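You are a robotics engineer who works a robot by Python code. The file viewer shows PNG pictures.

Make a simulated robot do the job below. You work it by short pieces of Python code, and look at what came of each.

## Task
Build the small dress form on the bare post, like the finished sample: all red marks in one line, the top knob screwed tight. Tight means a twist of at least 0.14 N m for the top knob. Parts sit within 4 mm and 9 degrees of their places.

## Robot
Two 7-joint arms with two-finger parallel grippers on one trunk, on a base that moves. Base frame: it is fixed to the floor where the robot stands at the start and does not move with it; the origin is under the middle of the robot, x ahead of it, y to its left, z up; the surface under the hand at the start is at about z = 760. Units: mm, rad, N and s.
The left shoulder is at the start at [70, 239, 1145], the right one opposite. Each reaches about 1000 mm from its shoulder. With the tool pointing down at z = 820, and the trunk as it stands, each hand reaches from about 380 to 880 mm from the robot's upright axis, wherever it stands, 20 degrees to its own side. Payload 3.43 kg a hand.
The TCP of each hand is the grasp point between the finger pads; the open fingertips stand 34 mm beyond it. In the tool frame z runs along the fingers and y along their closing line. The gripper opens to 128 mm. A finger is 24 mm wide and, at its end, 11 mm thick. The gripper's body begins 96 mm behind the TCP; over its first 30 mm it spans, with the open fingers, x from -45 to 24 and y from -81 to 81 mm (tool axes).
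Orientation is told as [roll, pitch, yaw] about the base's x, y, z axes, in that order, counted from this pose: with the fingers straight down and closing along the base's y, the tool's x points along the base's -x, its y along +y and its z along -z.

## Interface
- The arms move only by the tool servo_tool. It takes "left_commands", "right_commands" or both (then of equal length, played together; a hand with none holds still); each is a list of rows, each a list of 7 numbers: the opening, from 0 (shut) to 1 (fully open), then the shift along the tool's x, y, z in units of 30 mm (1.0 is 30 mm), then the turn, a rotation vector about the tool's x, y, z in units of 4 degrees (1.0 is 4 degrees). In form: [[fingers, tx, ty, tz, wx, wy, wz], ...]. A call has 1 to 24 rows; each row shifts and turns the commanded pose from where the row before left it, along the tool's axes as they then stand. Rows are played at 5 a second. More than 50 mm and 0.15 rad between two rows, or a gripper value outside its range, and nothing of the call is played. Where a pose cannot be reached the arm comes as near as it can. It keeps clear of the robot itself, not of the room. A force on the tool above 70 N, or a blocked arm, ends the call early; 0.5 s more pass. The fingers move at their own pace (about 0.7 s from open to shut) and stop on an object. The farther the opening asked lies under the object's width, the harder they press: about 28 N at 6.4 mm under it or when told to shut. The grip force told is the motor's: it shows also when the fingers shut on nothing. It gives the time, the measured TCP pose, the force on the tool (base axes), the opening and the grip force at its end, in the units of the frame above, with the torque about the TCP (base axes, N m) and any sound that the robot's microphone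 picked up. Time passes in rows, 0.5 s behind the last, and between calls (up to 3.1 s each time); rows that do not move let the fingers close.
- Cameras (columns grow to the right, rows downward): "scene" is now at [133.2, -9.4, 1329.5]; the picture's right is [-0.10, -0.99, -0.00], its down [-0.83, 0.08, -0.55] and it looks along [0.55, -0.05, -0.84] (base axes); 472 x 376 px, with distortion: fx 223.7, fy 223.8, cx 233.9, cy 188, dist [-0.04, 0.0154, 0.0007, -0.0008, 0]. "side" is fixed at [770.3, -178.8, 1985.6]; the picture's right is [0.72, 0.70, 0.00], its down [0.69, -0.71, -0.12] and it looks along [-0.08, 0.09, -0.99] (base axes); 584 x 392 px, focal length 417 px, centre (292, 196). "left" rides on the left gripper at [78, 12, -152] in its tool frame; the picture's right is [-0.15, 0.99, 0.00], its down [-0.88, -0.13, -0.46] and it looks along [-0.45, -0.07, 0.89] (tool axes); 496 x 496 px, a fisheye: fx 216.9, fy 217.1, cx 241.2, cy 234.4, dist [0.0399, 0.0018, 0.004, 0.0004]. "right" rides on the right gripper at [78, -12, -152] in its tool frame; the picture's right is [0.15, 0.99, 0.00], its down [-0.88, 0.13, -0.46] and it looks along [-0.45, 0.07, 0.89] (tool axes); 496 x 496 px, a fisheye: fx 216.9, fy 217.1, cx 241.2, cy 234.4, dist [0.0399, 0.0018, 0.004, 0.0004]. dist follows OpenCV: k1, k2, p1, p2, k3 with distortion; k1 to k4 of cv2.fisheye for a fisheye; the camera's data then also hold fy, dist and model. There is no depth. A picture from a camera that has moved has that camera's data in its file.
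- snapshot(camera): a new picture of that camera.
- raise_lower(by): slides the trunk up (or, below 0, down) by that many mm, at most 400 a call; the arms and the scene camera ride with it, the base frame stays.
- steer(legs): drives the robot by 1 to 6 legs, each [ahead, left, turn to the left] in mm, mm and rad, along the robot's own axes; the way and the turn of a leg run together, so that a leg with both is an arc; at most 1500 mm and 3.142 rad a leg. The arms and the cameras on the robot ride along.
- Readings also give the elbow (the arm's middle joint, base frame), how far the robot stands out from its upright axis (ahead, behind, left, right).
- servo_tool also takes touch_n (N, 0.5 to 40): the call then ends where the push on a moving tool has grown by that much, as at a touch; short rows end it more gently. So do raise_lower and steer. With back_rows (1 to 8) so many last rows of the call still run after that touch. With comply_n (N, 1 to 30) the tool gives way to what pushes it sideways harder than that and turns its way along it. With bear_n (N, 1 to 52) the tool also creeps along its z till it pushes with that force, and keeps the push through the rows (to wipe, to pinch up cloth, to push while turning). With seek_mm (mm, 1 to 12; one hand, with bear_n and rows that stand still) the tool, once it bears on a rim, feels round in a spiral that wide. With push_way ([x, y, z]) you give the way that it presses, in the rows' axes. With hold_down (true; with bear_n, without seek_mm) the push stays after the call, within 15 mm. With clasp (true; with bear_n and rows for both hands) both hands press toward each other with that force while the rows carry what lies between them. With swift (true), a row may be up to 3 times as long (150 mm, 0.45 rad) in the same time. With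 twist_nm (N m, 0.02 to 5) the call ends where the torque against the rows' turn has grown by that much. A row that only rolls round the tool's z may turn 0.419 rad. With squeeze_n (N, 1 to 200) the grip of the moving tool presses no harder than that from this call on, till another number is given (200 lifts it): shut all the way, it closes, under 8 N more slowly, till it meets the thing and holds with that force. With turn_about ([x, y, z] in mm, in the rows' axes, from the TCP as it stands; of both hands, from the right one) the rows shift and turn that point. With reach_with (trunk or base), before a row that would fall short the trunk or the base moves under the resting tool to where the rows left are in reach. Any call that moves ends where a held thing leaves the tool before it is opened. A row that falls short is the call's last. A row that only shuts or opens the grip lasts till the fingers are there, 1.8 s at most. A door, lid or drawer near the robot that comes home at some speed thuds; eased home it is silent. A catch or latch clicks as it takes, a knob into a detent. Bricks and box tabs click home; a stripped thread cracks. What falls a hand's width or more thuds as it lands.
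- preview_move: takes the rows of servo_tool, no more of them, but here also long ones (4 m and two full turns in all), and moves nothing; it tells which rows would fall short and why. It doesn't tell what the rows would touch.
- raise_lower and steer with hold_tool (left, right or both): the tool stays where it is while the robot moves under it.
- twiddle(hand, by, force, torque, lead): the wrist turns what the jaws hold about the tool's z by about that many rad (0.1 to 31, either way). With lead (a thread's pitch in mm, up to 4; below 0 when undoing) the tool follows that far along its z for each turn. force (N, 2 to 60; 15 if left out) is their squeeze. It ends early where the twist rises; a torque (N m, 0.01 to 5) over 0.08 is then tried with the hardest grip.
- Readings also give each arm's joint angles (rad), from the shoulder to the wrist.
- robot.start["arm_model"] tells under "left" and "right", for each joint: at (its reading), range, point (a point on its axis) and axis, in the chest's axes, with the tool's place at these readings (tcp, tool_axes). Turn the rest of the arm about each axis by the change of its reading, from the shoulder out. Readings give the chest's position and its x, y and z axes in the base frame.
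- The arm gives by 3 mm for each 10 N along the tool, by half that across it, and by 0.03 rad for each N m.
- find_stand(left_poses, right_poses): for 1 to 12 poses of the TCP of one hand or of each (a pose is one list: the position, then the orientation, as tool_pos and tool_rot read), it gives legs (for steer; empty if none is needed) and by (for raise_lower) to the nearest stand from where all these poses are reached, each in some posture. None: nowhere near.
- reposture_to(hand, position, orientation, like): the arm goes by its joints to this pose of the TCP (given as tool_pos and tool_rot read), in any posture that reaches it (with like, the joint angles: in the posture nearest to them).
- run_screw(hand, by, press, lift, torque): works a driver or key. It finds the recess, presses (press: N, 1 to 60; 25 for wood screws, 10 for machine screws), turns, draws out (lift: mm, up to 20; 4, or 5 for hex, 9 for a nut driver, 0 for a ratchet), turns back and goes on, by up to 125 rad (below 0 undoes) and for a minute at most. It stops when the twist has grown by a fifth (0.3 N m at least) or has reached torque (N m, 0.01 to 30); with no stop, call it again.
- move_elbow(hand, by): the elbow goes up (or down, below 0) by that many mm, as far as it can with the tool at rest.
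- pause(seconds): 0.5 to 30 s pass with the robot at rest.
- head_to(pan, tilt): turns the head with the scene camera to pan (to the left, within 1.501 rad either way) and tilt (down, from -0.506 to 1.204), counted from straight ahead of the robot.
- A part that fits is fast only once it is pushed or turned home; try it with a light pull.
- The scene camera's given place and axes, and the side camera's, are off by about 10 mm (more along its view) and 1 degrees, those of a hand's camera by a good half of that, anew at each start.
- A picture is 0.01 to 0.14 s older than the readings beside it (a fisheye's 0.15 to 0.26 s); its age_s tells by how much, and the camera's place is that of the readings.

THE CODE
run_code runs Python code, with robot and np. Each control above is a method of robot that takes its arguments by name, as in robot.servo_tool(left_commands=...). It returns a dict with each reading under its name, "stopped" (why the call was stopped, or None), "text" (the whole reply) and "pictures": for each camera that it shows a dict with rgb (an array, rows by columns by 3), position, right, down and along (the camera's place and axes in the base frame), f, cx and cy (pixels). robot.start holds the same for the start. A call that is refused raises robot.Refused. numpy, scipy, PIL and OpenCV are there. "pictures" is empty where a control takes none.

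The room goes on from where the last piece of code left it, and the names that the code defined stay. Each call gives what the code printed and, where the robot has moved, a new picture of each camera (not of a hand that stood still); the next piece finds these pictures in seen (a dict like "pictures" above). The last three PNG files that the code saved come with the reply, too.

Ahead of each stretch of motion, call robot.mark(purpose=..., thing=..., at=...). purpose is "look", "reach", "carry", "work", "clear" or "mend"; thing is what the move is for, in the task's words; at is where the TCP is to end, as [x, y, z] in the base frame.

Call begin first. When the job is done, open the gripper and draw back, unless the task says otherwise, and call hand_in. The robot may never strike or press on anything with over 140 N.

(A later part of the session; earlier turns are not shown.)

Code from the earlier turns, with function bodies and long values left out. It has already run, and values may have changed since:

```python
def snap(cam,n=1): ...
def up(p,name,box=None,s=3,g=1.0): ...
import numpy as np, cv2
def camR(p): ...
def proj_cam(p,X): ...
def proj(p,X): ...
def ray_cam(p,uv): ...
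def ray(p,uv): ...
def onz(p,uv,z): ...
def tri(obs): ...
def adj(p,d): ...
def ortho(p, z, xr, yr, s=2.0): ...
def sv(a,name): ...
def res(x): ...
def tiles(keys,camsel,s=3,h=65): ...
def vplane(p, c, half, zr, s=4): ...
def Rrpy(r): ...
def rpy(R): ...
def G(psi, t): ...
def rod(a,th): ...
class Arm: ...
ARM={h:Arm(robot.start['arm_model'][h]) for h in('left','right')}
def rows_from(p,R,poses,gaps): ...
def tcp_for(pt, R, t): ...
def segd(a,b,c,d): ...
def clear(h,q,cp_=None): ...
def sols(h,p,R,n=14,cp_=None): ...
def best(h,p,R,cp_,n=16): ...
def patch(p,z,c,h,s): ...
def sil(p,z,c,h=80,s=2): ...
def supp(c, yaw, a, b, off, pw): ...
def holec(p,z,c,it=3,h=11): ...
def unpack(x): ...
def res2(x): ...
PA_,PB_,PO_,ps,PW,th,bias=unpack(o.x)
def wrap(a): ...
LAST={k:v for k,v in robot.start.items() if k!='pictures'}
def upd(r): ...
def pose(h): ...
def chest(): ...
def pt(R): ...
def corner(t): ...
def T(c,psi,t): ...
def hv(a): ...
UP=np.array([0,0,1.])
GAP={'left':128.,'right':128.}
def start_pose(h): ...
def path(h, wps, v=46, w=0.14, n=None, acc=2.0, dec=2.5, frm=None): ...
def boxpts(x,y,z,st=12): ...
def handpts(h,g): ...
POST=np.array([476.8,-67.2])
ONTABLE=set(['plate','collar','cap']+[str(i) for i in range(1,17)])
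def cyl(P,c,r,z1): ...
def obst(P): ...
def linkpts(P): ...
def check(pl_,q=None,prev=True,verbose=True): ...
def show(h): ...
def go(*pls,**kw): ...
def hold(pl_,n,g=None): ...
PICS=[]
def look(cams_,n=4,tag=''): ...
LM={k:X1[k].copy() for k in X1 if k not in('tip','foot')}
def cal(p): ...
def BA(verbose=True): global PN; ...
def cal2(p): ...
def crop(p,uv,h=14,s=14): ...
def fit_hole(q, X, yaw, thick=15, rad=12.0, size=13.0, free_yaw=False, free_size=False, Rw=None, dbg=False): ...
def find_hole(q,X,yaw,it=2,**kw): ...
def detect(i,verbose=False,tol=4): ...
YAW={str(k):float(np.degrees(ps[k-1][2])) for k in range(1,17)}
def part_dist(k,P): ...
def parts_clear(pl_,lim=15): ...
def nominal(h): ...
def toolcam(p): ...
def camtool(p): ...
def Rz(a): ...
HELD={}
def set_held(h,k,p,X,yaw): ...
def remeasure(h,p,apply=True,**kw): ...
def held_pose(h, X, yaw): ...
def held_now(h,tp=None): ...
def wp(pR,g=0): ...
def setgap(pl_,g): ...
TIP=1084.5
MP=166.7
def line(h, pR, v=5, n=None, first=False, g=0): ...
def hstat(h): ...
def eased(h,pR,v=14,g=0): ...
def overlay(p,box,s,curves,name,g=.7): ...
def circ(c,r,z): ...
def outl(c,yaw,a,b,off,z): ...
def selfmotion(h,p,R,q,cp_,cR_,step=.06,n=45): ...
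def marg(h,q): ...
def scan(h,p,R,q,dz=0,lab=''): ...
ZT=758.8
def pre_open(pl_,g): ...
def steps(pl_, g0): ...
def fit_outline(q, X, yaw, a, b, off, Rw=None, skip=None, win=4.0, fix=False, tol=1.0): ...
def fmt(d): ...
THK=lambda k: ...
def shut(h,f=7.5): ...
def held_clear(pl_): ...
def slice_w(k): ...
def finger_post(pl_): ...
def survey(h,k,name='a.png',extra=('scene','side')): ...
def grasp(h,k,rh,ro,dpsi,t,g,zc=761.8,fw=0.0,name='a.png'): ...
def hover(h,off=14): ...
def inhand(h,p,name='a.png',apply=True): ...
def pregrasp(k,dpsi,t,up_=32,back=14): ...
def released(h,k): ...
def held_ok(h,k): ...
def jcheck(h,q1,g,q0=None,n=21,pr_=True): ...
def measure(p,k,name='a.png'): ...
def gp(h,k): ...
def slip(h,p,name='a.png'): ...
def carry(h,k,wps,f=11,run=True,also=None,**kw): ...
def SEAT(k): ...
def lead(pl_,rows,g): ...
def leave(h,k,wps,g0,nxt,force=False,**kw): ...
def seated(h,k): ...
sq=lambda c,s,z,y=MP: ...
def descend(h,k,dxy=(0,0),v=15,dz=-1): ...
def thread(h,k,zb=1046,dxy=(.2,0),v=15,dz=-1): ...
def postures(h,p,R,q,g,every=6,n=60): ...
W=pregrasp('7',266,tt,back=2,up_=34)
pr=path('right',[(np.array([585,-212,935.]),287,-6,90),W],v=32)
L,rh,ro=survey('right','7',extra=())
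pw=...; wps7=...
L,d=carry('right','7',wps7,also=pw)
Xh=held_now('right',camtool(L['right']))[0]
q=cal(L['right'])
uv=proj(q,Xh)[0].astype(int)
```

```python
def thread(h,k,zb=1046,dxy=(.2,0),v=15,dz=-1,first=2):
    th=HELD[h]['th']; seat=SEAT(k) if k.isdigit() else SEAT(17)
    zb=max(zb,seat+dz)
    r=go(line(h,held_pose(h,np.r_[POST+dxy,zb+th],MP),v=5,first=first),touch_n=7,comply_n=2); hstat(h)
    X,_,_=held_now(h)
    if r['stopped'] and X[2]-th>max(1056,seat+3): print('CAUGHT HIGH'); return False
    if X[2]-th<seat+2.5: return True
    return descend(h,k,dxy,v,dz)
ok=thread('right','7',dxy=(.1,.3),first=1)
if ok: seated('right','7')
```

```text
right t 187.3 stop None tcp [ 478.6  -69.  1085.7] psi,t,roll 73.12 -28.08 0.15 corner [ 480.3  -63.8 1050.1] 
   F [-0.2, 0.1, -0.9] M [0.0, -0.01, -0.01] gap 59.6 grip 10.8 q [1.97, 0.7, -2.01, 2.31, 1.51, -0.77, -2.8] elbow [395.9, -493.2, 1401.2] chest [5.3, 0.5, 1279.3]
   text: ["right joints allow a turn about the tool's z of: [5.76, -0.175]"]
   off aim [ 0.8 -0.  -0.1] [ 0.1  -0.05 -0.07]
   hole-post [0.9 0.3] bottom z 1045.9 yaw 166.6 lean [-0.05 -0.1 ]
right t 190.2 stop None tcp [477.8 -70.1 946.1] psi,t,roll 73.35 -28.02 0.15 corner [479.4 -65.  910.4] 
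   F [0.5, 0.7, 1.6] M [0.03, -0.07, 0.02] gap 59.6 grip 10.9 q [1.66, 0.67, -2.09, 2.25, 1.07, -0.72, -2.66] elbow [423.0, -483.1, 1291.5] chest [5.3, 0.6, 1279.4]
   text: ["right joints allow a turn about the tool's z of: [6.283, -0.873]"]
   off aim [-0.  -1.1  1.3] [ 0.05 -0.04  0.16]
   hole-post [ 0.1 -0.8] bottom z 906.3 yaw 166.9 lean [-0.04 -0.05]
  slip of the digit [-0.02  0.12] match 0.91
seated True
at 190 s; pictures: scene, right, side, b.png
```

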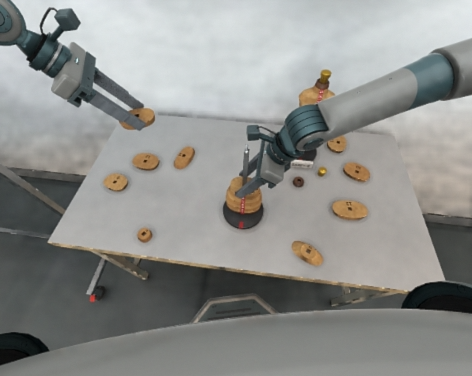

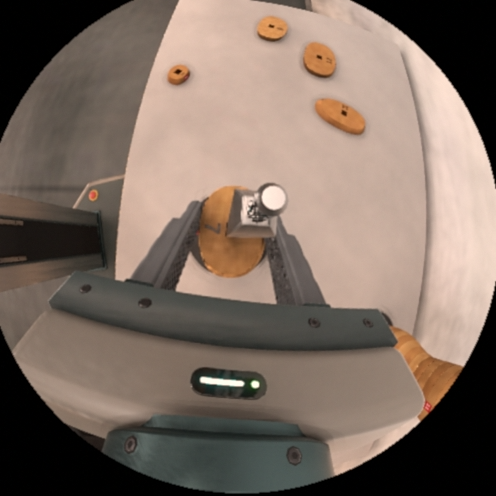

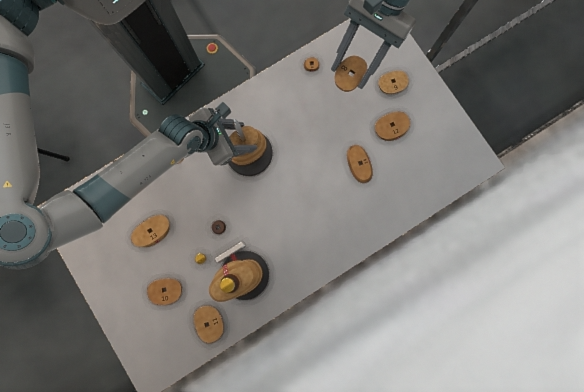

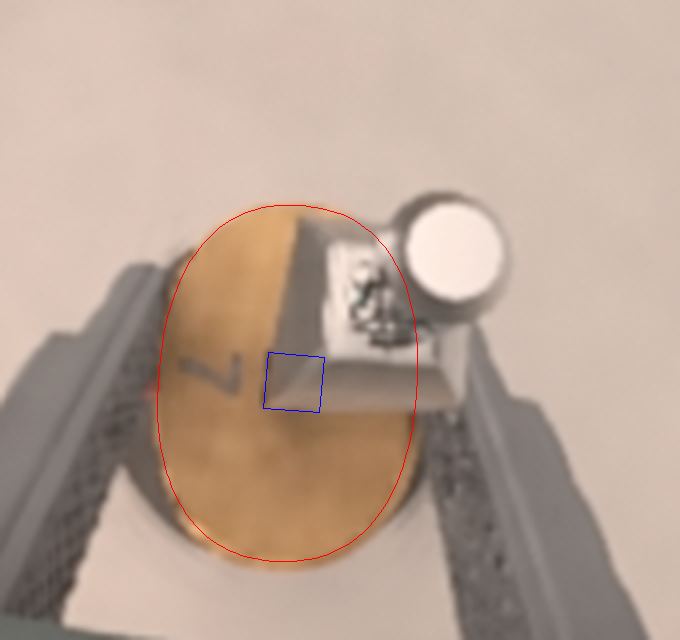

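```python
def pregrasp2(k,psi,t,up_=32,back=10,major=False):
    i=int(k); w_,o_=slice_w(k)
    if major: w_=2*max(PA_[i],PA_[i-1]); o_=PO_[i] if PA_[i]>PA_[i-1] else PO_[i-1]
    cen=np.r_[LM[k][:2],0]+hv(YAW[k])*o_; pre=cen+UP*(ZT+up_)+hv(psi)*back*np.sign(t)
    return (T(pre,psi,t),psi,t,min(127,round(w_+20)))
def both_clear(pa,pb):
    cp_,cR_=chest(); N=max(len(pa['poses']),len(pb['poses'])); Q={p['h']:np.array(LAST[p['h']+'_joint angles']) for p in(pa,pb)}; out=[]
    for i in range(N):
        S=[]
        for p_ in(pa,pb):
            j=min(i,len(p_['poses'])-1); h=p_['h']; p,R=p_['poses'][j]; Q[h],_=ARM[h].ik(p,R,Q[h],cp_,cR_,it=20); P=ARM[h].fk(Q[h],cp_,cR_)[2]
            X=p+np.vstack(list(handpts(h,100).values()))[::3]@R.T; X=np.c_[X,np.zeros(len(X))]
            X=np.vstack([X]+[np.c_[x,np.full(len(x),r)] for x,r in linkpts(P)[1:]]+([np.r_[p+R@HELD[h]['X'],55][None]] if h in HELD else [])); S.append(X)
        out.append(round((np.linalg.norm(S[0][:,None,:3]-S[1][None,:,:3],axis=2)-S[0][:,None,3]-S[1][None,:,3]).min()))
    print('  arms apart',out); return min(out)
released('right','7'); GAP['right']=82
p0,R_=pose('right'); psi0,t0=pt(R_); W=pregrasp2('10',YAW['10'],-26,major=True); print(W)
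prt=path('right',[(p0+hv(253)*50+UP*26,psi0-3,t0,82),(T([510,-330,930],15,-22),15,-22,110),W]); steps(prt,82); pre_open(prt,82)
qs=check(prt); parts_clear(prt); finger_post(prt); print(np.round(qs,2)[::2])
hov=hover('left'); GAP['left']=61
pc=setgap(path('left',[(hov[0]+np.array([30,90,10]),262,-33,61),wp(hov,61)],v=28),0); lead(pc,[[0]*7]*3,0); held_clear(pc); check(pc,prev=False); both_clear(prt,pc)
```

```text
(array([ 582.08745577, -512.60195568,  826.61945134]), -40.06066163383415, -26, 115)
right rows 19 ikerr 0.0001 q [1.45, 1.11, -2.11, 1.78, 0.8, -0.98, -1.37] | close: {'fing-post': (32, 1), 'fing-stack': (-11, 0), 'body-post': (22, 0), 'cam-post': (20, 0), 'fing-table': (29, 18)}
  preview: every row is in reach
  parts near: {}
[(20, -11), (32, -1), (41, 16), (59, 27), (80, 39), (96, 51), (112, 66), (130, 82), (149, 102), (171, 126), (193, 152), (217, 173)]
[[ 1.66  0.67 -2.09  2.24  1.09 -0.71 -2.68]
 [ 1.73  0.81 -2.12  2.34  1.12 -0.73 -2.7 ]
 [ 1.76  1.   -2.15  2.37  1.08 -0.79 -2.61]
 [ 1.76  1.09 -2.14  2.37  1.05 -0.88 -2.43]
 [ 1.76  1.15 -2.13  2.34  1.03 -0.96 -2.26]
 [ 1.76  1.2  -2.12  2.28  1.02 -1.02 -2.1 ]
 [ 1.71  1.23 -2.12  2.19  0.97 -1.04 -1.92]
 [ 1.62  1.21 -2.12  2.06  0.89 -1.02 -1.7 ]
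 [ 1.51  1.15 -2.12  1.88  0.82 -0.99 -1.47]
 [ 1.45  1.11 -2.11  1.78  0.8  -0.98 -1.37]]
  held near: {'post': (11, 15)}
left rows 16 ikerr 0.0 q [1.87, 0.45, -1.79, 2.0, -1.15, 0.84, -0.38] | close: {'fing-post': (14, 15), 'fing-other': (-11, 15)}
  arms apart [214, 229, 265, 289, 291, 286, 281, 276, 265, 252, 245, 243, 244, 244, 247, 255, 268, 278, 282]
at 190 s; pictures: scene, side
```

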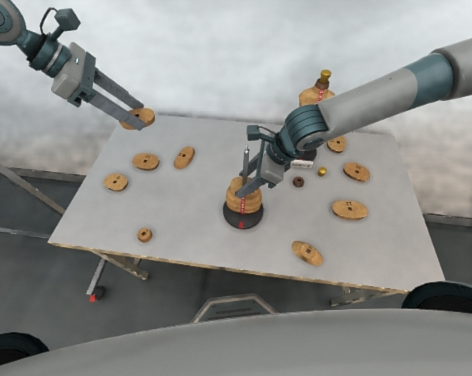

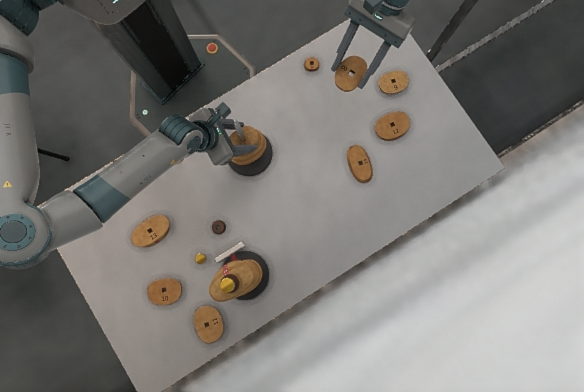

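```python
robot.mark(purpose='carry',thing='slice 8',at=[float(v) for v in held_pose('left',np.r_[POST,SEAT(8)+15],MP)[0]])
r=go(prt,pc); hstat('left')
def tipcheck(h,p,name='b.png'):
    Xh=held_now(h,camtool(p))[0]; print('  hole by camera data',Xh.round(1),'by reading',held_now(h)[0].round(1))
    q=cal(p); uv=proj(q,Xh)[0].astype(int); overlay(q,(uv[0]-20,uv[1]-20,uv[0]+20,uv[1]+20),12,[(circ(POST,3,TIP),(255,0,0))],name,.8)
L=look(['left'],tag='hover 8'); d=slip('left',L['left']); tipcheck('left',L['left'])
L10,rh10,ro10=survey('right','10',name='c.png',extra=())
```

```text
right t 195.7 stop None tcp [ 581.7 -510.4  826.6] psi,t,roll 320.08 -25.78 0.26 corner [ 584.7 -513.1  790.8] 
   F [0.3, 1.1, -0.3] M [0.0, -0.02, 0.0] gap 115.5 grip 0.0 q [1.44, 1.11, -2.09, 1.8, 0.79, -1.0, -1.37] elbow [280.7, -609.6, 1239.2] chest [4.7, -1.8, 1281.3]
   text: ["left joints allow a turn about the tool's z of: [2.793, -4.712]", "right joints allow a turn about the tool's z of: [4.712, -1.745]"]
   off aim [-0.4  2.2 -0. ] [-0.06  0.33  0.14]
left t 195.7 stop None tcp [ 478.6  -58.6 1136.5] psi,t,roll 257.34 -33.17 0.1 corner [ 476.7  -66.9 1101.5] 
   F [-0.9, -0.3, -0.9] M [0.0, 0.03, 0.0] gap 60.6 grip 10.9 q [1.88, 0.45, -1.79, 2.02, -1.16, 0.83, -0.37] elbow [452.2, 399.5, 1395.0] chest [4.7, -1.8, 1281.3]
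   text: ["left joints allow a turn about the tool's z of: [2.793, -4.712]", "right joints allow a turn about the tool's z of: [4.712, -1.745]"]
   off aim [-1.  -0.6 -1.4] [0.07 0.08 0.1 ]
   hole-post [-1.  -0.6] bottom z 1097.0 yaw 166.8 lean [ 0.11 -0.08]
  slip of the digit [-0.06 -0.01] match 0.97
  hole by camera data [ 479.6  -65.4 1111.8] by reading [ 478.9  -65.9 1112. ]
hole {'X': [590.02, -514.59, 773.28], 'yaw': -37.78, 'size': 12.6, 'sig': 0.83, 'rel': 0.09, 'n': 393} LM [ 589.1 -518.5  773.3]
rim {'C': [593.42, -517.43, 773.28], 'yaw': -38.66, 'a': 47.94, 'b': 36.1, 'med': 0.3, 'n': 90} off 4.4 -0.1 model -40.1 47.4 36.6 4.9
at 196 s; pictures: scene, right, left, side, a.png, b.png, c.png
```

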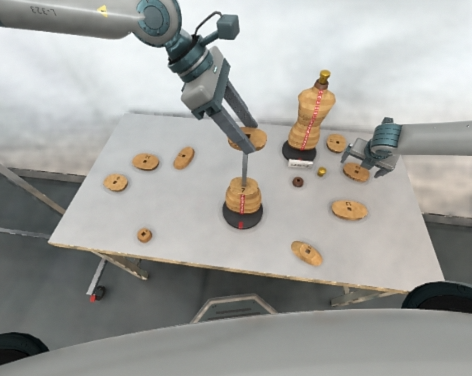

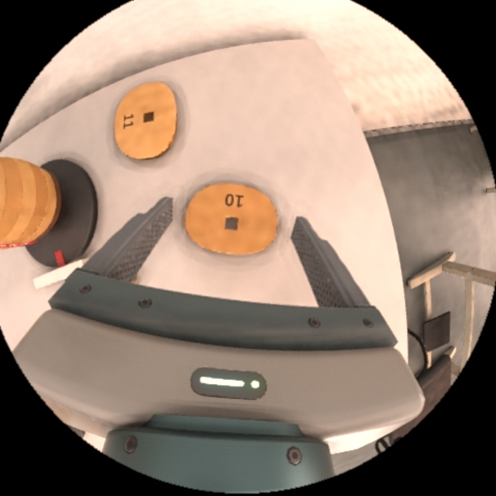

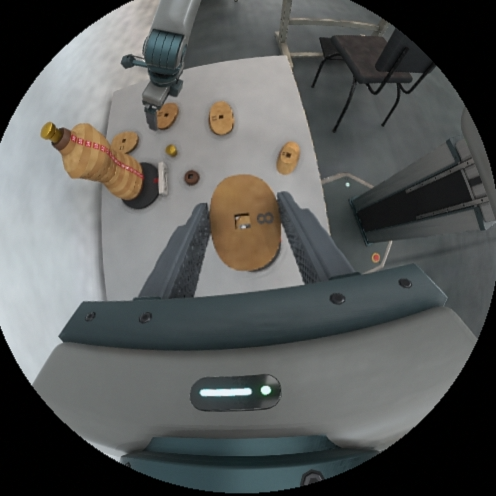

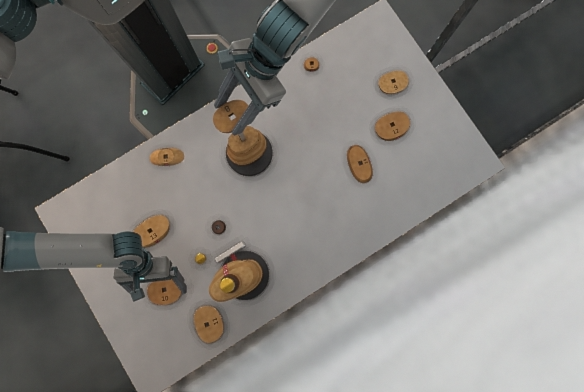

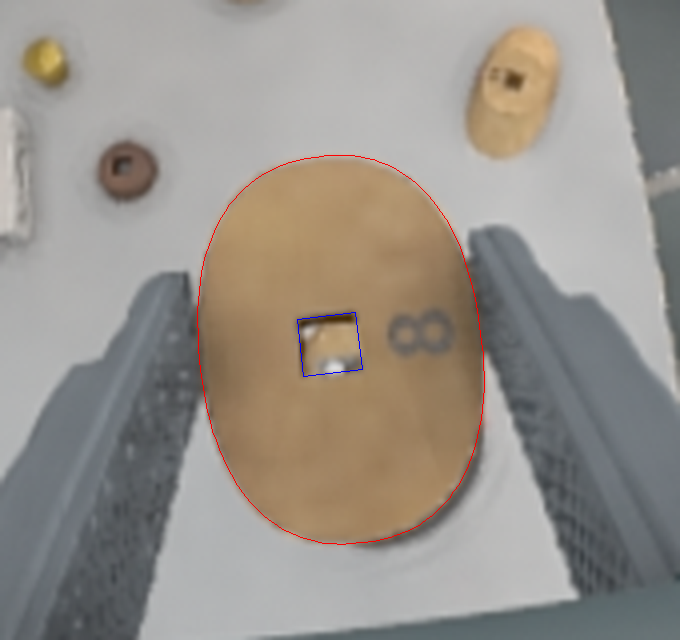

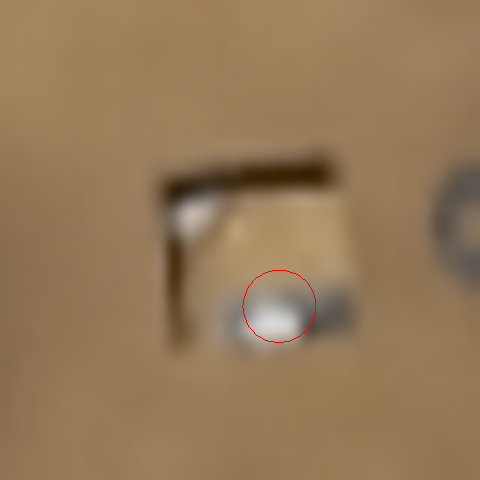

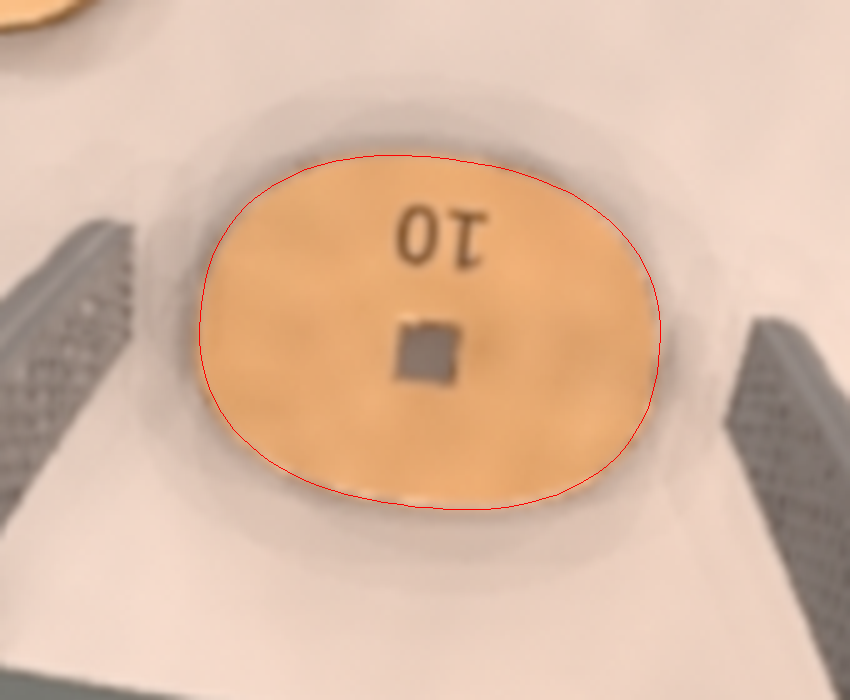

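```python
ok=thread('left','8',dxy=(.2,.5),first=1)
if ok and seated('left','8'):
    p0,R_=pose('left'); psi0,t0=pt(R_); W=pregrasp('9',90,-28,back=8)
    if leave('left','8',[(p0+hv(77)*50+UP*22,psi0+4,t0+4,84),(T([600,200,930],335,-14),335,-14,88),W],84,'9',w=.146,acc=1.5,dec=2): L,rh,ro=survey('left','9',extra=())
```

```text
left t 198.4 stop None tcp [ 478.9  -56.6 1086. ] psi,t,roll 257.34 -33.17 0.1 corner [ 477.   -64.9 1051. ] 
   F [0.7, -0.2, -0.4] M [-0.01, -0.03, 0.03] gap 60.6 grip 10.8 q [1.81, 0.45, -1.85, 2.03, -1.26, 0.77, -0.35] elbow [461.5, 396.3, 1366.1] chest [4.8, -1.9, 1281.3]
   text: ["left joints allow a turn about the tool's z of: [2.618, -4.712]"]
   off aim [-0.9  0.9  0.6] [0.08 0.11 0.1 ]
   hole-post [-0.7  1.4] bottom z 1046.5 yaw 166.8 lean [ 0.11 -0.08]
left t 201.1 stop None tcp [480.  -57.7 960.8] psi,t,roll 256.72 -33.35 -0.1 corner [478.1 -66.1 925.8] 
   F [-0.3, 1.0, 1.2] M [-0.02, 0.06, 0.0] gap 60.4 grip 9.8 q [1.6, 0.41, -1.96, 1.97, -1.5, 0.64, -0.35] elbow [476.5, 384.8, 1283.9] chest [4.5, -1.9, 1281.3]
   text: ["left joints allow a turn about the tool's z of: [2.618, -4.887]"]
   off aim [ 0.2 -0.2  1.4] [-0.13 -0.03 -0.52]
   hole-post [0.3 0.2] bottom z 921.4 yaw 166.2 lean [-0.03  0.13]
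  slip of the digit [ 0.05 -0.15] match 0.91
seated True
left rows 24 ikerr 0.0001 q [1.5, 0.69, -2.18, 1.64, -2.13, 1.22, 2.31] | close: {'fing-post': (33, 0), 'fing-stack': (-10, 0), 'body-post': (33, 0), 'cam-post': (40, 0), 'fing-table': (29, 23)}
  parts near: {}
  every row is in reach min q6 0.65 post [33, 33, 49, 73, 93, 111, 128, 146, 156, 167, 182, 200, 218, 231, 245, 261, 277, 292, 296, 299, 303, 309, 314, 316] stack [-10, 1, 18, 30, 47, 62, 79, 97, 115, 134, 152, 171, 189, 208, 219, 230, 242, 255, 269, 281, 282, 279, 277, 277] sample 243
left t 206.7 stop None tcp [637.4 384.1 825.2] psi,t,roll 62.61 -28.19 0.3 corner [640.1 388.9 789.6] 
   F [-0.7, 0.3, 0.0] M [0.0, 0.02, 0.01] gap 83.2 grip 0.1 q [1.48, 0.71, -2.14, 1.66, -2.17, 1.25, 2.32] elbow [408.8, 499.8, 1238.4] chest [5.3, 0.0, 1284.5]
   text: ["left joints allow a turn about the tool's z of: [5.411, -0.873]"]
   off aim [-0.6  1.2 -1.3] [ 0.03 -0.36  0.02]
hole {'X': [640.21, 398.03, 773.33], 'yaw': -28.38, 'size': 12.6, 'sig': 0.68, 'rel': 0.05, 'n': 419} LM [640.5 396.6 773.3]
rim {'C': [642.92, 396.73, 773.33], 'yaw': -27.95, 'a': 45.3, 'b': 33.31, 'med': 0.25, 'n': 90} off 3.0 0.1 model -27.4 46.2 33.4 4.0
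at 207 s; pictures: scene, left, side, b.png, a.png
```

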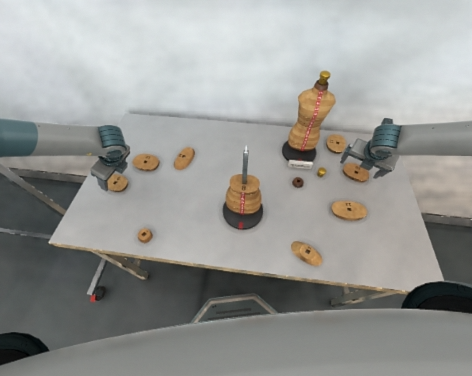

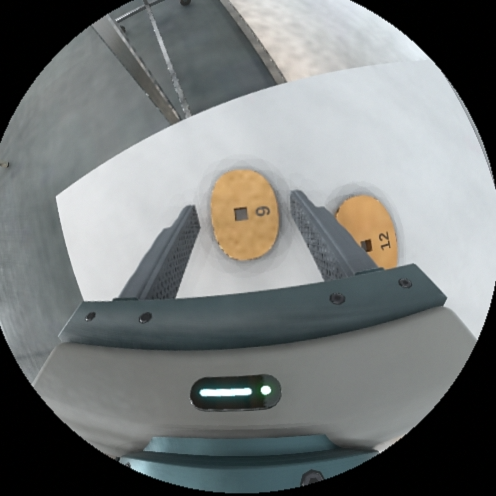

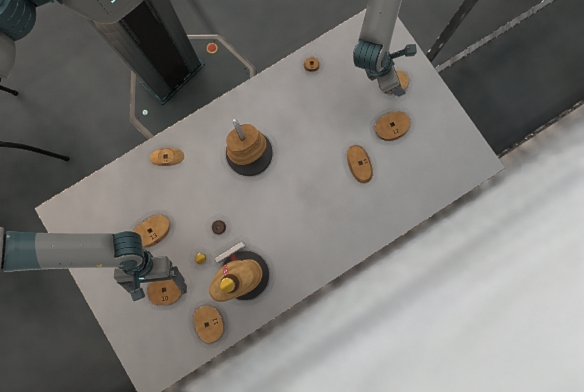

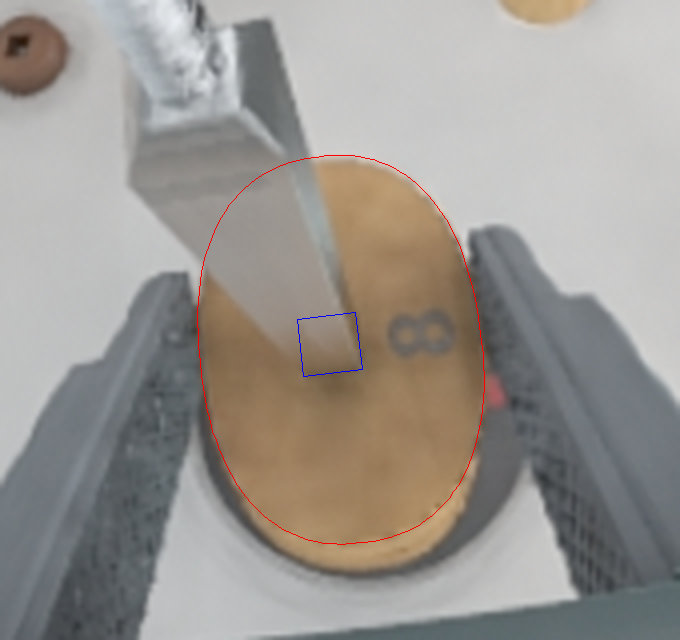

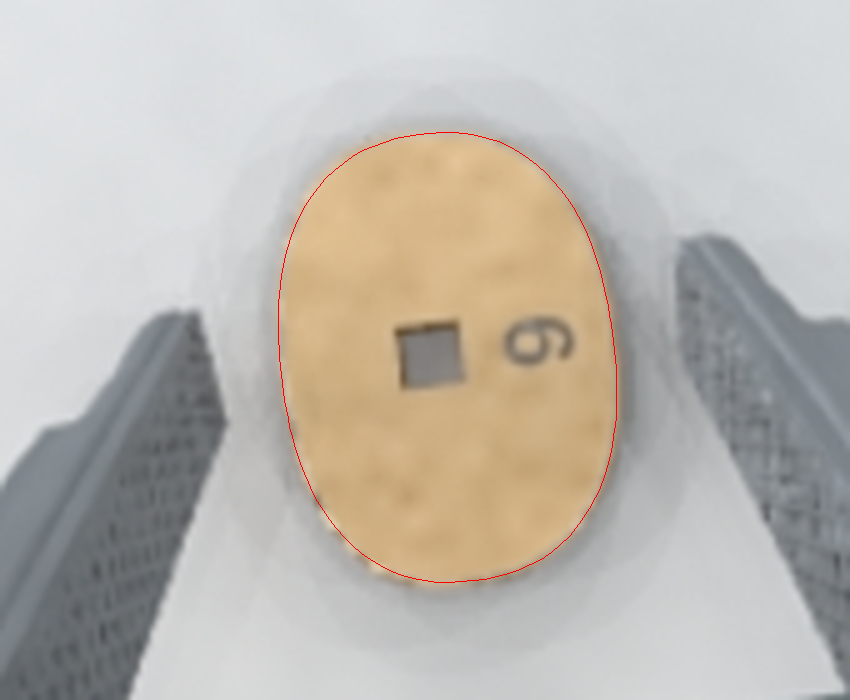

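```python
def plan_grasp(h,k,rh,ro,psi,t,g,zc=762.3,major=False):
    i=int(k); w_,o_=slice_w(k); yaw=ro['yaw']
    if major: o_=(ro['C']-rh['X'])@hv(yaw)
    d=pose(h)[0]-camtool([p for p in PICS if p['cam']==h][-1])[0]
    cen=rh['X']+hv(yaw)*o_+d*.5; cen[2]=zc
    pg=setgap(path(h,[(T(cen,psi,t),psi,t,g)],v=11),g); parts_clear(pg); return pg
def after_grip(h,k,rh,ro,name='c.png',hole_yaw=.3):
    ONTABLE.discard(k); yaw=ro['yaw']; L=look([h],tag='grip '+k); q=cal(L[h])
    rh2=find_hole(q,rh['X'],yaw,thick=15,rad=11.5,size=12.6,free_yaw=True,it=3); print('hole',fmt(rh2))
    ro2=fit_outline(q,rh2['X'],yaw,ro['a'],ro['b'],(ro['C']-rh['X'])@hv(yaw),win=3); print('rim',fmt(ro2))
    y=ro2['yaw']*(1-hole_yaw)+rh2['yaw']*hole_yaw
    set_held(h,k,L[h],rh2['X'],y); HELD[h]['ab']=(ro2['a'],ro2['b'],(ro2['C']-rh2['X'])@hv(y))
    overlay(q,(160,135,330,295),4,[(ro2['rim'],(255,0,0))],name)
def shut2(hs,f=7.5):
    r=upd(robot.servo_tool(**{h+'_commands':[[0,0,0,0,0,0,0]]*2 for h in hs},squeeze_n=f))
    for h in hs: GAP[h]=0; show(h)
L10,rh10,ro10=survey('right','10',name='c.png',extra=()); LM['10'][:2]=rh10['X'][:2]; YAW['10']=ro10['yaw']
pa=plan_grasp('left','9',rh,ro,ro['yaw']+90,-28,84,zc=762.5); pb=plan_grasp('right','10',rh10,ro10,ro10['yaw'],-26,115.5,zc=763.5,major=True)
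robot.mark(purpose='reach',thing='slices 9 and 10',at=[float(v) for v in pa['poses'][-1][0]])
r=go(pa,pb)
if r['stopped'] is None:
    shut2(['left','right']); after_grip('left','9',rh,ro,'a.png'); after_grip('right','10',rh10,ro10,'c.png')
```

```text
hole {'X': [589.75, -515.91, 773.28], 'yaw': -39.77, 'size': 12.6, 'sig': 0.81, 'rel': 0.05, 'n': 389} LM [ 589.1 -518.5  773.3]
rim {'C': [593.25, -518.98, 773.28], 'yaw': -38.84, 'a': 47.6, 'b': 35.83, 'med': 0.29, 'n': 90} off 4.7 -0.2 model -40.1 47.4 36.6 4.9
  parts near: {'9': (np.float64(7.7), 4)}
  parts near: {'10': (np.float64(9.8), 2)}
left t 208.2 stop None tcp [641.9 391.  798.6] psi,t,roll 62.28 -27.96 -0.15 corner [644.3 395.8 762.9] 
   F [0.4, 0.1, -0.1] M [0.0, 0.02, -0.03] gap 83.2 grip 0.1 q [1.43, 0.7, -2.14, 1.58, -2.18, 1.2, 2.29] elbow [411.3, 493.0, 1219.0] chest [5.3, 0.0, 1284.5]
   text: ["left joints allow a turn about the tool's z of: [5.411, -0.873]", "right joints allow a turn about the tool's z of: [4.712, -1.745]"]
   off aim [ 0.4 -0.4  0.4] [0.04 0.15 0.23]
right t 208.2 stop None tcp [ 589.6 -517.6  799.8] psi,t,roll 320.9 -26.07 0.1 corner [ 592.8 -520.3  764. ] 
   F [0.1, -0.7, 0.6] M [0.0, 0.01, -0.02] gap 115.5 grip 0.0 q [1.39, 1.08, -2.1, 1.71, 0.77, -0.92, -1.36] elbow [290.2, -599.3, 1227.4] chest [5.3, 0.0, 1284.5]
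   text: ["left joints allow a turn about the tool's z of: [5.411, -0.873]", "right joints allow a turn about the tool's z of: [4.712, -1.745]"]
   off aim [-0.7 -0.6  0.5] [-0.12  0.01 -0.26]
left t 209.9 stop None tcp [641.8 391.5 799. ] psi,t,roll 62.16 -27.96 -0.25 corner [644.2 396.3 763.3] 
   F [-0.3, 0.5, -0.1] M [-0.02, 0.0, 0.03] gap 65.9 grip 6.3 q [1.43, 0.7, -2.13, 1.58, -2.18, 1.21, 2.29] elbow [410.2, 493.6, 1218.7] chest [5.4, 0.1, 1284.5]
   text: ["left joints allow a turn about the tool's z of: [5.411, -0.873]", "right joints allow a turn about the tool's z of: [4.712, -1.745]"]
right t 209.9 stop None tcp [ 589.6 -517.2  799.7] psi,t,roll 320.95 -26.07 0.0 corner [ 592.8 -519.8  763.9] 
   F [0.3, -0.4, 0.4] M [-0.02, 0.0, -0.02] gap 96.1 grip 4.6 q [1.39, 1.08, -2.1, 1.71, 0.77, -0.92, -1.36] elbow [290.2, -599.3, 1227.4] chest [5.4, 0.1, 1284.5]
   text: ["left joints allow a turn about the tool's z of: [5.411, -0.873]", "right joints allow a turn about the tool's z of: [4.712, -1.745]"]
hole {'X': [640.5, 396.17, 773.33], 'yaw': -28.41, 'size': 12.6, 'sig': 0.75, 'rel': 0.04, 'n': 547}
rim {'C': [643.08, 394.96, 773.33], 'yaw': -27.53, 'a': 45.51, 'b': 33.33, 'med': 0.23, 'n': 90}
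hole {'X': [588.5, -516.2, 773.28], 'yaw': -38.14, 'size': 12.6, 'sig': 0.81, 'rel': 0.05, 'n': 504}
rim {'C': [591.96, -519.04, 773.28], 'yaw': -38.72, 'a': 47.35, 'b': 36.08, 'med': 0.22, 'n': 90}
at 210 s; pictures: scene, right, left, side, a.png, c.png
```

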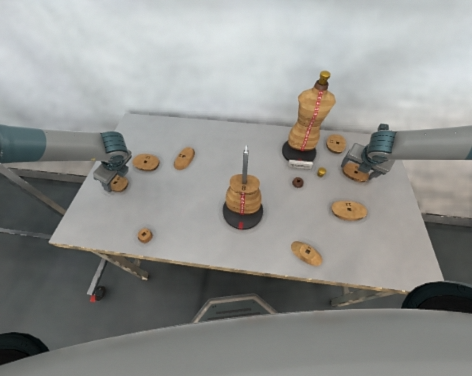

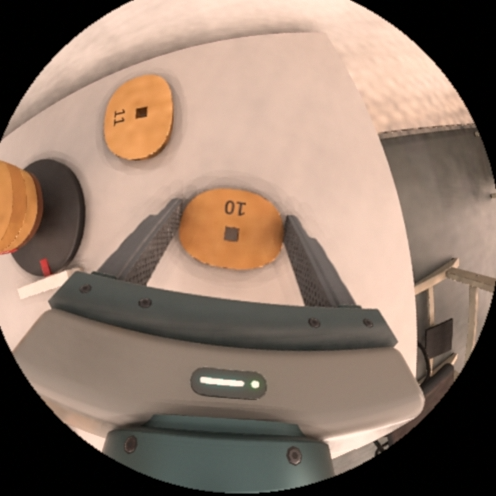

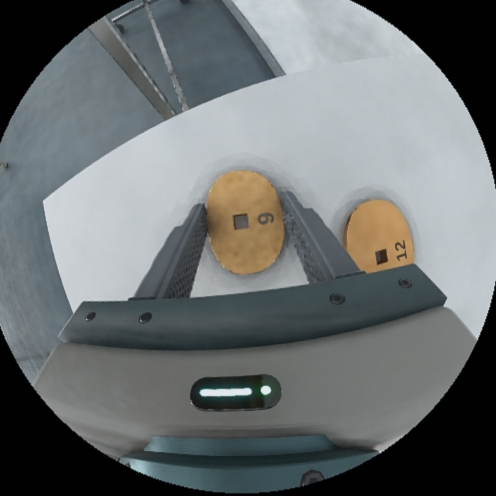

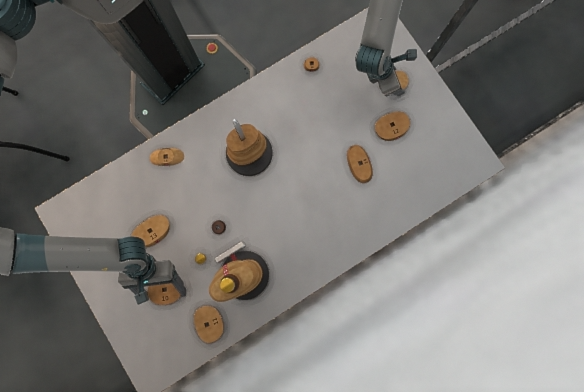

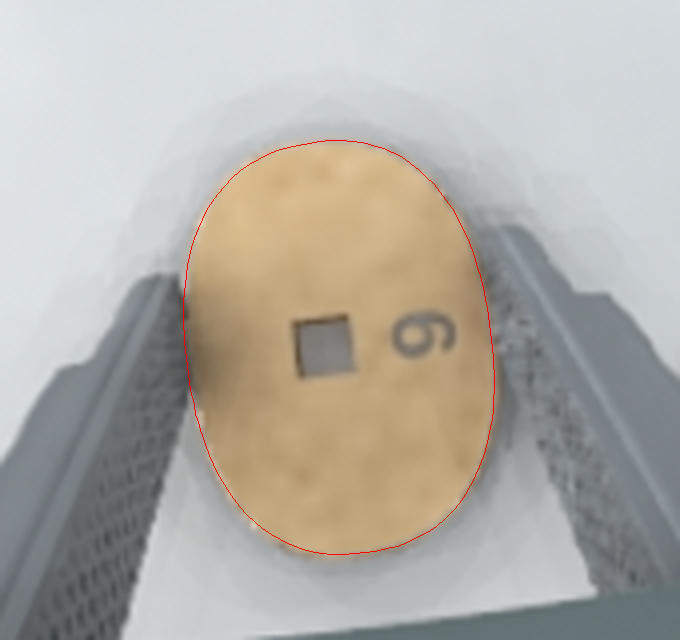

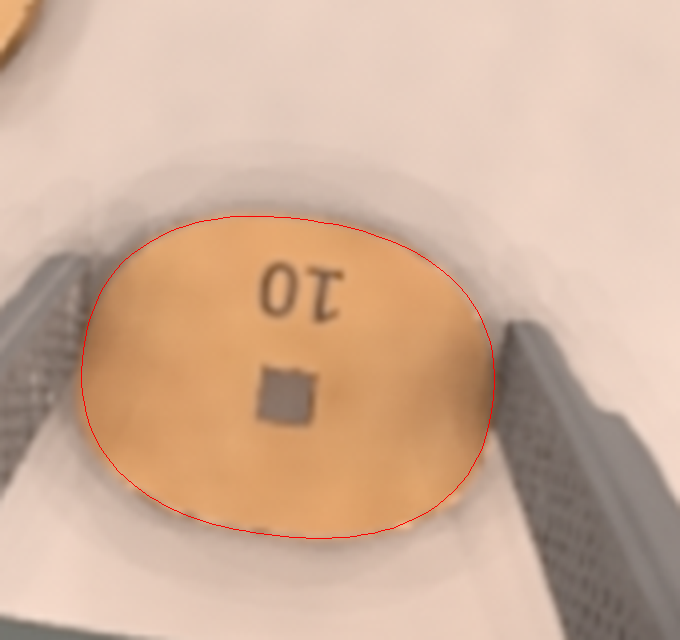

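```python
hov=hover('left'); p0,R_=pose('left'); psi0,t0=pt(R_)
wps9=[(p0+np.array([-4,-6,55]),psi0-12,t0),(np.array([580,200,1030.]),335,t0),(hov[0]+np.array([25,80,12]),275,t0)]
pl,Rl=pose('right'); psl,tl=pt(Rl); GAP['right']=96
pw=setgap(path('right',[(pl+np.array([-4,4,50]),psl-6,tl,96),(np.array([530,-440,1000.]),265,tl,96),(np.array([480,-320,1125.]),205,tl,96)],v=34,w=.12),0); qs=check(dict(pw,gaps=[96]*len(pw['gaps'])),prev=False); print(np.abs(np.array(qs)[:,5]).min(),min(marg('right',q) for q in qs)); held_clear(pw)
GAP['left']=66; pc=path('left',[(p,a,b,66) for p,a,b in wps9]+[wp(hov,66)],v=44,w=.146,acc=1.5,dec=2); print(len(pc['rows'])); dmin=both_clear(pc,pw)
if dmin>60 and len(pc['rows'])<=24:
    L,d=carry('left','9',wps9,also=pw,w=.146,acc=1.5,dec=2); tipcheck('left',L['left'])
```

```text
right rows 20 ikerr 0.0 q [1.8, 0.87, -1.74, 1.89, 1.96, -1.91, 0.61] | close: {'fing-table': (15, 0), 'body-sample': (59, 6)}
0.9451591068864938 0.08163743995379313
  held near: {'table': (10, 0)}
22
  arms apart [644, 640, 628, 612, 592, 569, 541, 512, 480, 452, 428, 408, 388, 362, 335, 305, 264, 225, 191, 160, 138, 130]
left rows 22 ikerr 0.0001 q [1.96, 0.38, -1.87, 1.99, -1.12, 0.83, -0.37] | close: {'fing-table': (22, 0), 'fing-post': (30, 21)}
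  held near: {'table': (18, 0), 'post': (11, 21)}
  parts near: {}
  preview: every row is in reach | min |q6| 0.71 margin 0.3
left rows 0 ikerr 0.0 q [1.75, 0.31, -2.09, 1.97, -1.45, 0.61, -0.28] | close: {'fing-post': (22, 3), 'body-post': (21, 11), 'fing-stack': (5, 11), 'cam-post': (47, 11)}
  down: min |q6| 0.61
left t 214.8 stop None tcp [ 477.3  -61.4 1140.6] psi,t,roll 256.92 -28.13 -0.05 corner [ 476.1  -66.7 1105. ] 
   F [0.1, -0.1, 0.0] M [0.02, 0.0, 0.03] gap 65.7 grip 10.3 q [1.91, 0.4, -1.8, 2.01, -1.18, 0.89, -0.32] elbow [459.2, 378.2, 1411.8] chest [5.7, -2.1, 1284.9]
   text: ["left joints allow a turn about the tool's z of: [2.793, -4.538]", "right joints allow a turn about the tool's z of: [2.618, -3.665]"]
   off aim [-0.4 -1.1  1.5] [-0.18 -0.01  0.15]
right t 214.8 stop None tcp [ 479.4 -321.8 1125.5] psi,t,roll 204.87 -25.78 0.1 corner [ 475.8 -323.4 1089.7] 
   F [0.8, -0.6, -1.2] M [0.0, 0.0, 0.0] gap 95.5 grip 9.9 q [1.95, 0.84, -1.96, 1.91, 2.02, -1.78, 0.57] elbow [359.6, -540.1, 1386.4] chest [5.7, -2.1, 1284.9]
   text: ["left joints allow a turn about the tool's z of: [2.793, -4.538]", "right joints allow a turn about the tool's z of: [2.618, -3.665]"]
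   off aim [-0.6 -1.8  0.5] [ 0.21 -0.22 -0.13]
   hole-post [-0.5 -1.2] bottom z 1100.0 yaw 166.8 lean [0.27 0.12]
  slip of the digit [ 0.06 -0.14] match 0.99
  hole by camera data [ 478.2  -66.7 1114.4] by reading [ 479.4  -66.5 1115. ]
at 215 s; pictures: scene, right, left, side, a.png, b.png
```

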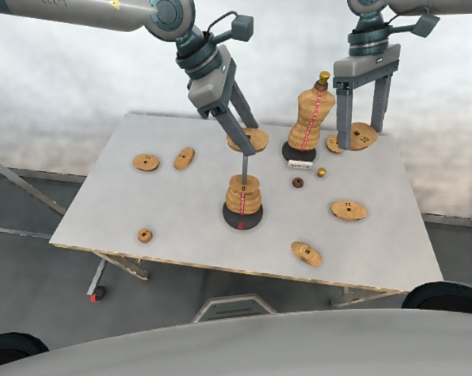

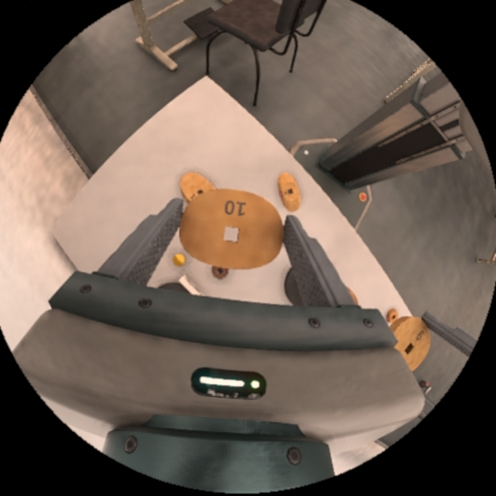

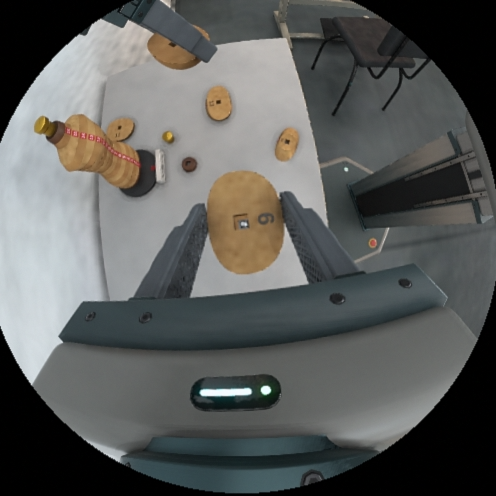

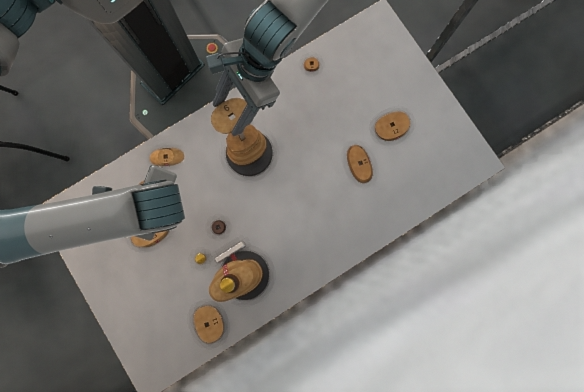

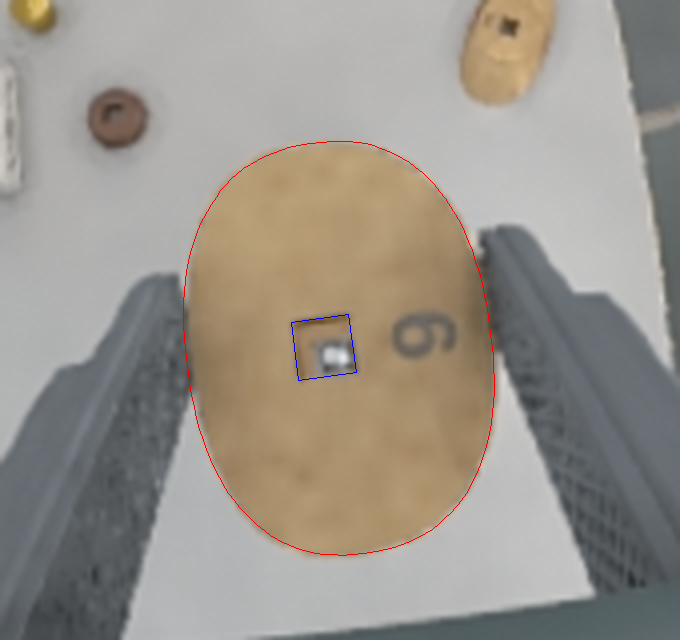

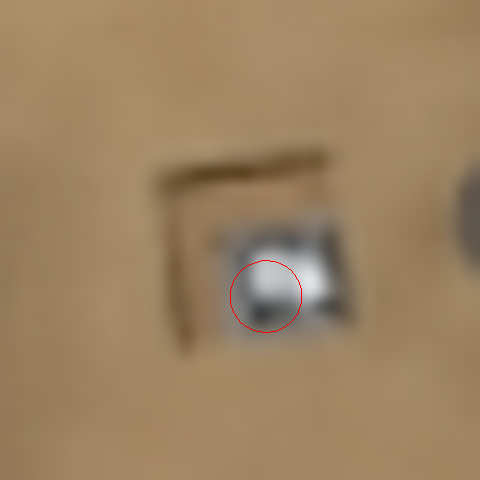

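```python
ok=thread('left','9',dxy=(.4,-.8),first=1)
if ok and seated('left','9'):
    released('left','9'); GAP['left']=88
    p0,R_=pose('left'); psi0,t0=pt(R_); W=pregrasp2('12',YAW['12']+270,0,up_=34); print(W)
    prl=path('left',[(p0+hv(77)*52+UP*22,psi0,t0+2,88),(T([620,170,935],252,-12),252,-12,96),W],v=42); steps(prl,88); pre_open(prl,88)
    qs=check(prl,prev=False); parts_clear(prl); finger_post(prl); print(np.abs(np.array(qs)[:,5]).min())
    hov=hover('right'); GAP['right']=96; print(pt(hov[1]))
    pc=setgap(path('right',[(hov[0]+np.array([0,-90,10]),176,-26,96),wp(hov,96)],v=28),0); lead(pc,[[0]*7]*3,0); held_clear(pc); qs=check(dict(pc,gaps=[96]*len(pc['gaps'])),prev=False); both_clear(prl,pc)
    print(robot.preview_move(right_commands=pc['rows'])['text'],robot.preview_move(left_commands=prl['rows'])['text'])
    seat=held_pose('right',np.r_[POST,SEAT(10)+14],MP); dn=dict(h='right',poses=[(hov[0]+(seat[0]-hov[0])*u,hov[1]) for u in np.linspace(0,1,6)],gaps=[96]*6,rows=[]); print(np.round(check(dn,q=qs[-1],prev=False),2))
```

```text
left t 217.6 stop None tcp [ 477.8  -60.4 1086.8] psi,t,roll 256.9 -27.68 -0.46 corner [ 476.9  -65.5 1051.1] 
   F [0.7, 2.3, -0.2] M [0.08, 0.01, 0.02] gap 65.7 grip 10.4 q [1.84, 0.39, -1.86, 2.03, -1.3, 0.83, -0.28] elbow [466.9, 372.2, 1383.3] chest [5.8, -1.6, 1284.9]
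   text: ["left joints allow a turn about the tool's z of: [2.793, -4.538]"]
   off aim [-0.3  0.7  0.2] [ 0.23 -0.23  0.13]
   hole-post [0.2 0. ] bottom z 1046.2 yaw 166.8 lean [-0.23 -0.23]
left t 220.0 stop None tcp [479.  -60.9 976.7] psi,t,roll 256.96 -28.02 -0.35 corner [478.  -66.2 941. ] 
   F [-0.1, 4.8, 2.5] M [0.07, 0.02, 0.01] gap 65.7 grip 10.9 q [1.66, 0.36, -1.97, 1.99, -1.53, 0.72, -0.25] elbow [482.0, 361.2, 1310.9] chest [4.3, -0.4, 1285.3]
   text: ["left joints allow a turn about the tool's z of: [2.618, -4.363]"]
   off aim [0.9 0.2 1.1] [-0.08 -0.05  0.2 ]
   hole-post [ 1.4 -0.6] bottom z 936.1 yaw 166.9 lean [-0.05  0.08]
  slip of the digit [ 0.09 -0.14] match 0.97
seated True
(array([733.0635057 , 292.56254157, 826.8       ]), 247.50666065486868, 0, 97)
left rows 15 ikerr 0.0 q [1.46, 0.47, -2.07, 1.02, -1.35, 1.05, -1.45] | close: {'fing-post': (34, 1), 'fing-stack': (-10, 0), 'body-post': (21, 0), 'cam-post': (47, 0), 'fing-table': (31, 14)}
  parts near: {}
[(21, -10), (34, -2), (43, 14), (72, 29), (105, 57), (136, 92), (159, 130), (185, 170), (212, 209), (236, 237), (260, 242), (284, 249)]
0.7239390466557327
(np.float64(166.19971953143343), np.float64(-25.915775714381336))
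  held near: {'post': (11, 14)}
right rows 15 ikerr 0.0 q [1.94, 0.44, -1.9, 1.79, 2.32, -1.4, 1.4] | close: {'fing-other': (-60, 14), 'fing-post': (22, 11), 'body-other': (8, 14)}
  arms apart [153, 163, 186, 207, 217, 223, 229, 238, 247, 257, 268, 275, 284, 290, 292]
right hand would fall short: row 14, 15 (row 14: the arm would meet the other arm; short by 3.0 mm and 0.0 rad; the last pose is in reach with the trunk moved by -100.0 mm; with reach_with the robot looks for a place from which the rows are in reach) every row is in reach
right rows 0 ikerr 0.0 q [1.73, 0.41, -2.02, 1.78, 2.13, -1.21, 1.38] | close: {'fing-post': (40, 2), 'fing-other': (-71, 2), 'body-other': (-36, 5), 'cam-other': (6, 5), 'body-post': (17, 5), 'fing-stack': (4, 5), 'arm-other': (47, 5), 'cam-post': (60, 5)}
[[ 1.94  0.44 -1.9   1.79  2.32 -1.4   1.4 ]
 [ 1.9   0.44 -1.93  1.8   2.28 -1.35  1.4 ]
 [ 1.86  0.43 -1.95  1.8   2.24 -1.31  1.4 ]
 [ 1.82  0.43 -1.98  1.8   2.2  -1.28  1.39]
 [ 1.77  0.42 -2.    1.79  2.16 -1.24  1.38]
 [ 1.73  0.41 -2.02  1.78  2.13 -1.21  1.38]]
at 220 s; pictures: scene, left, side, b.png
```

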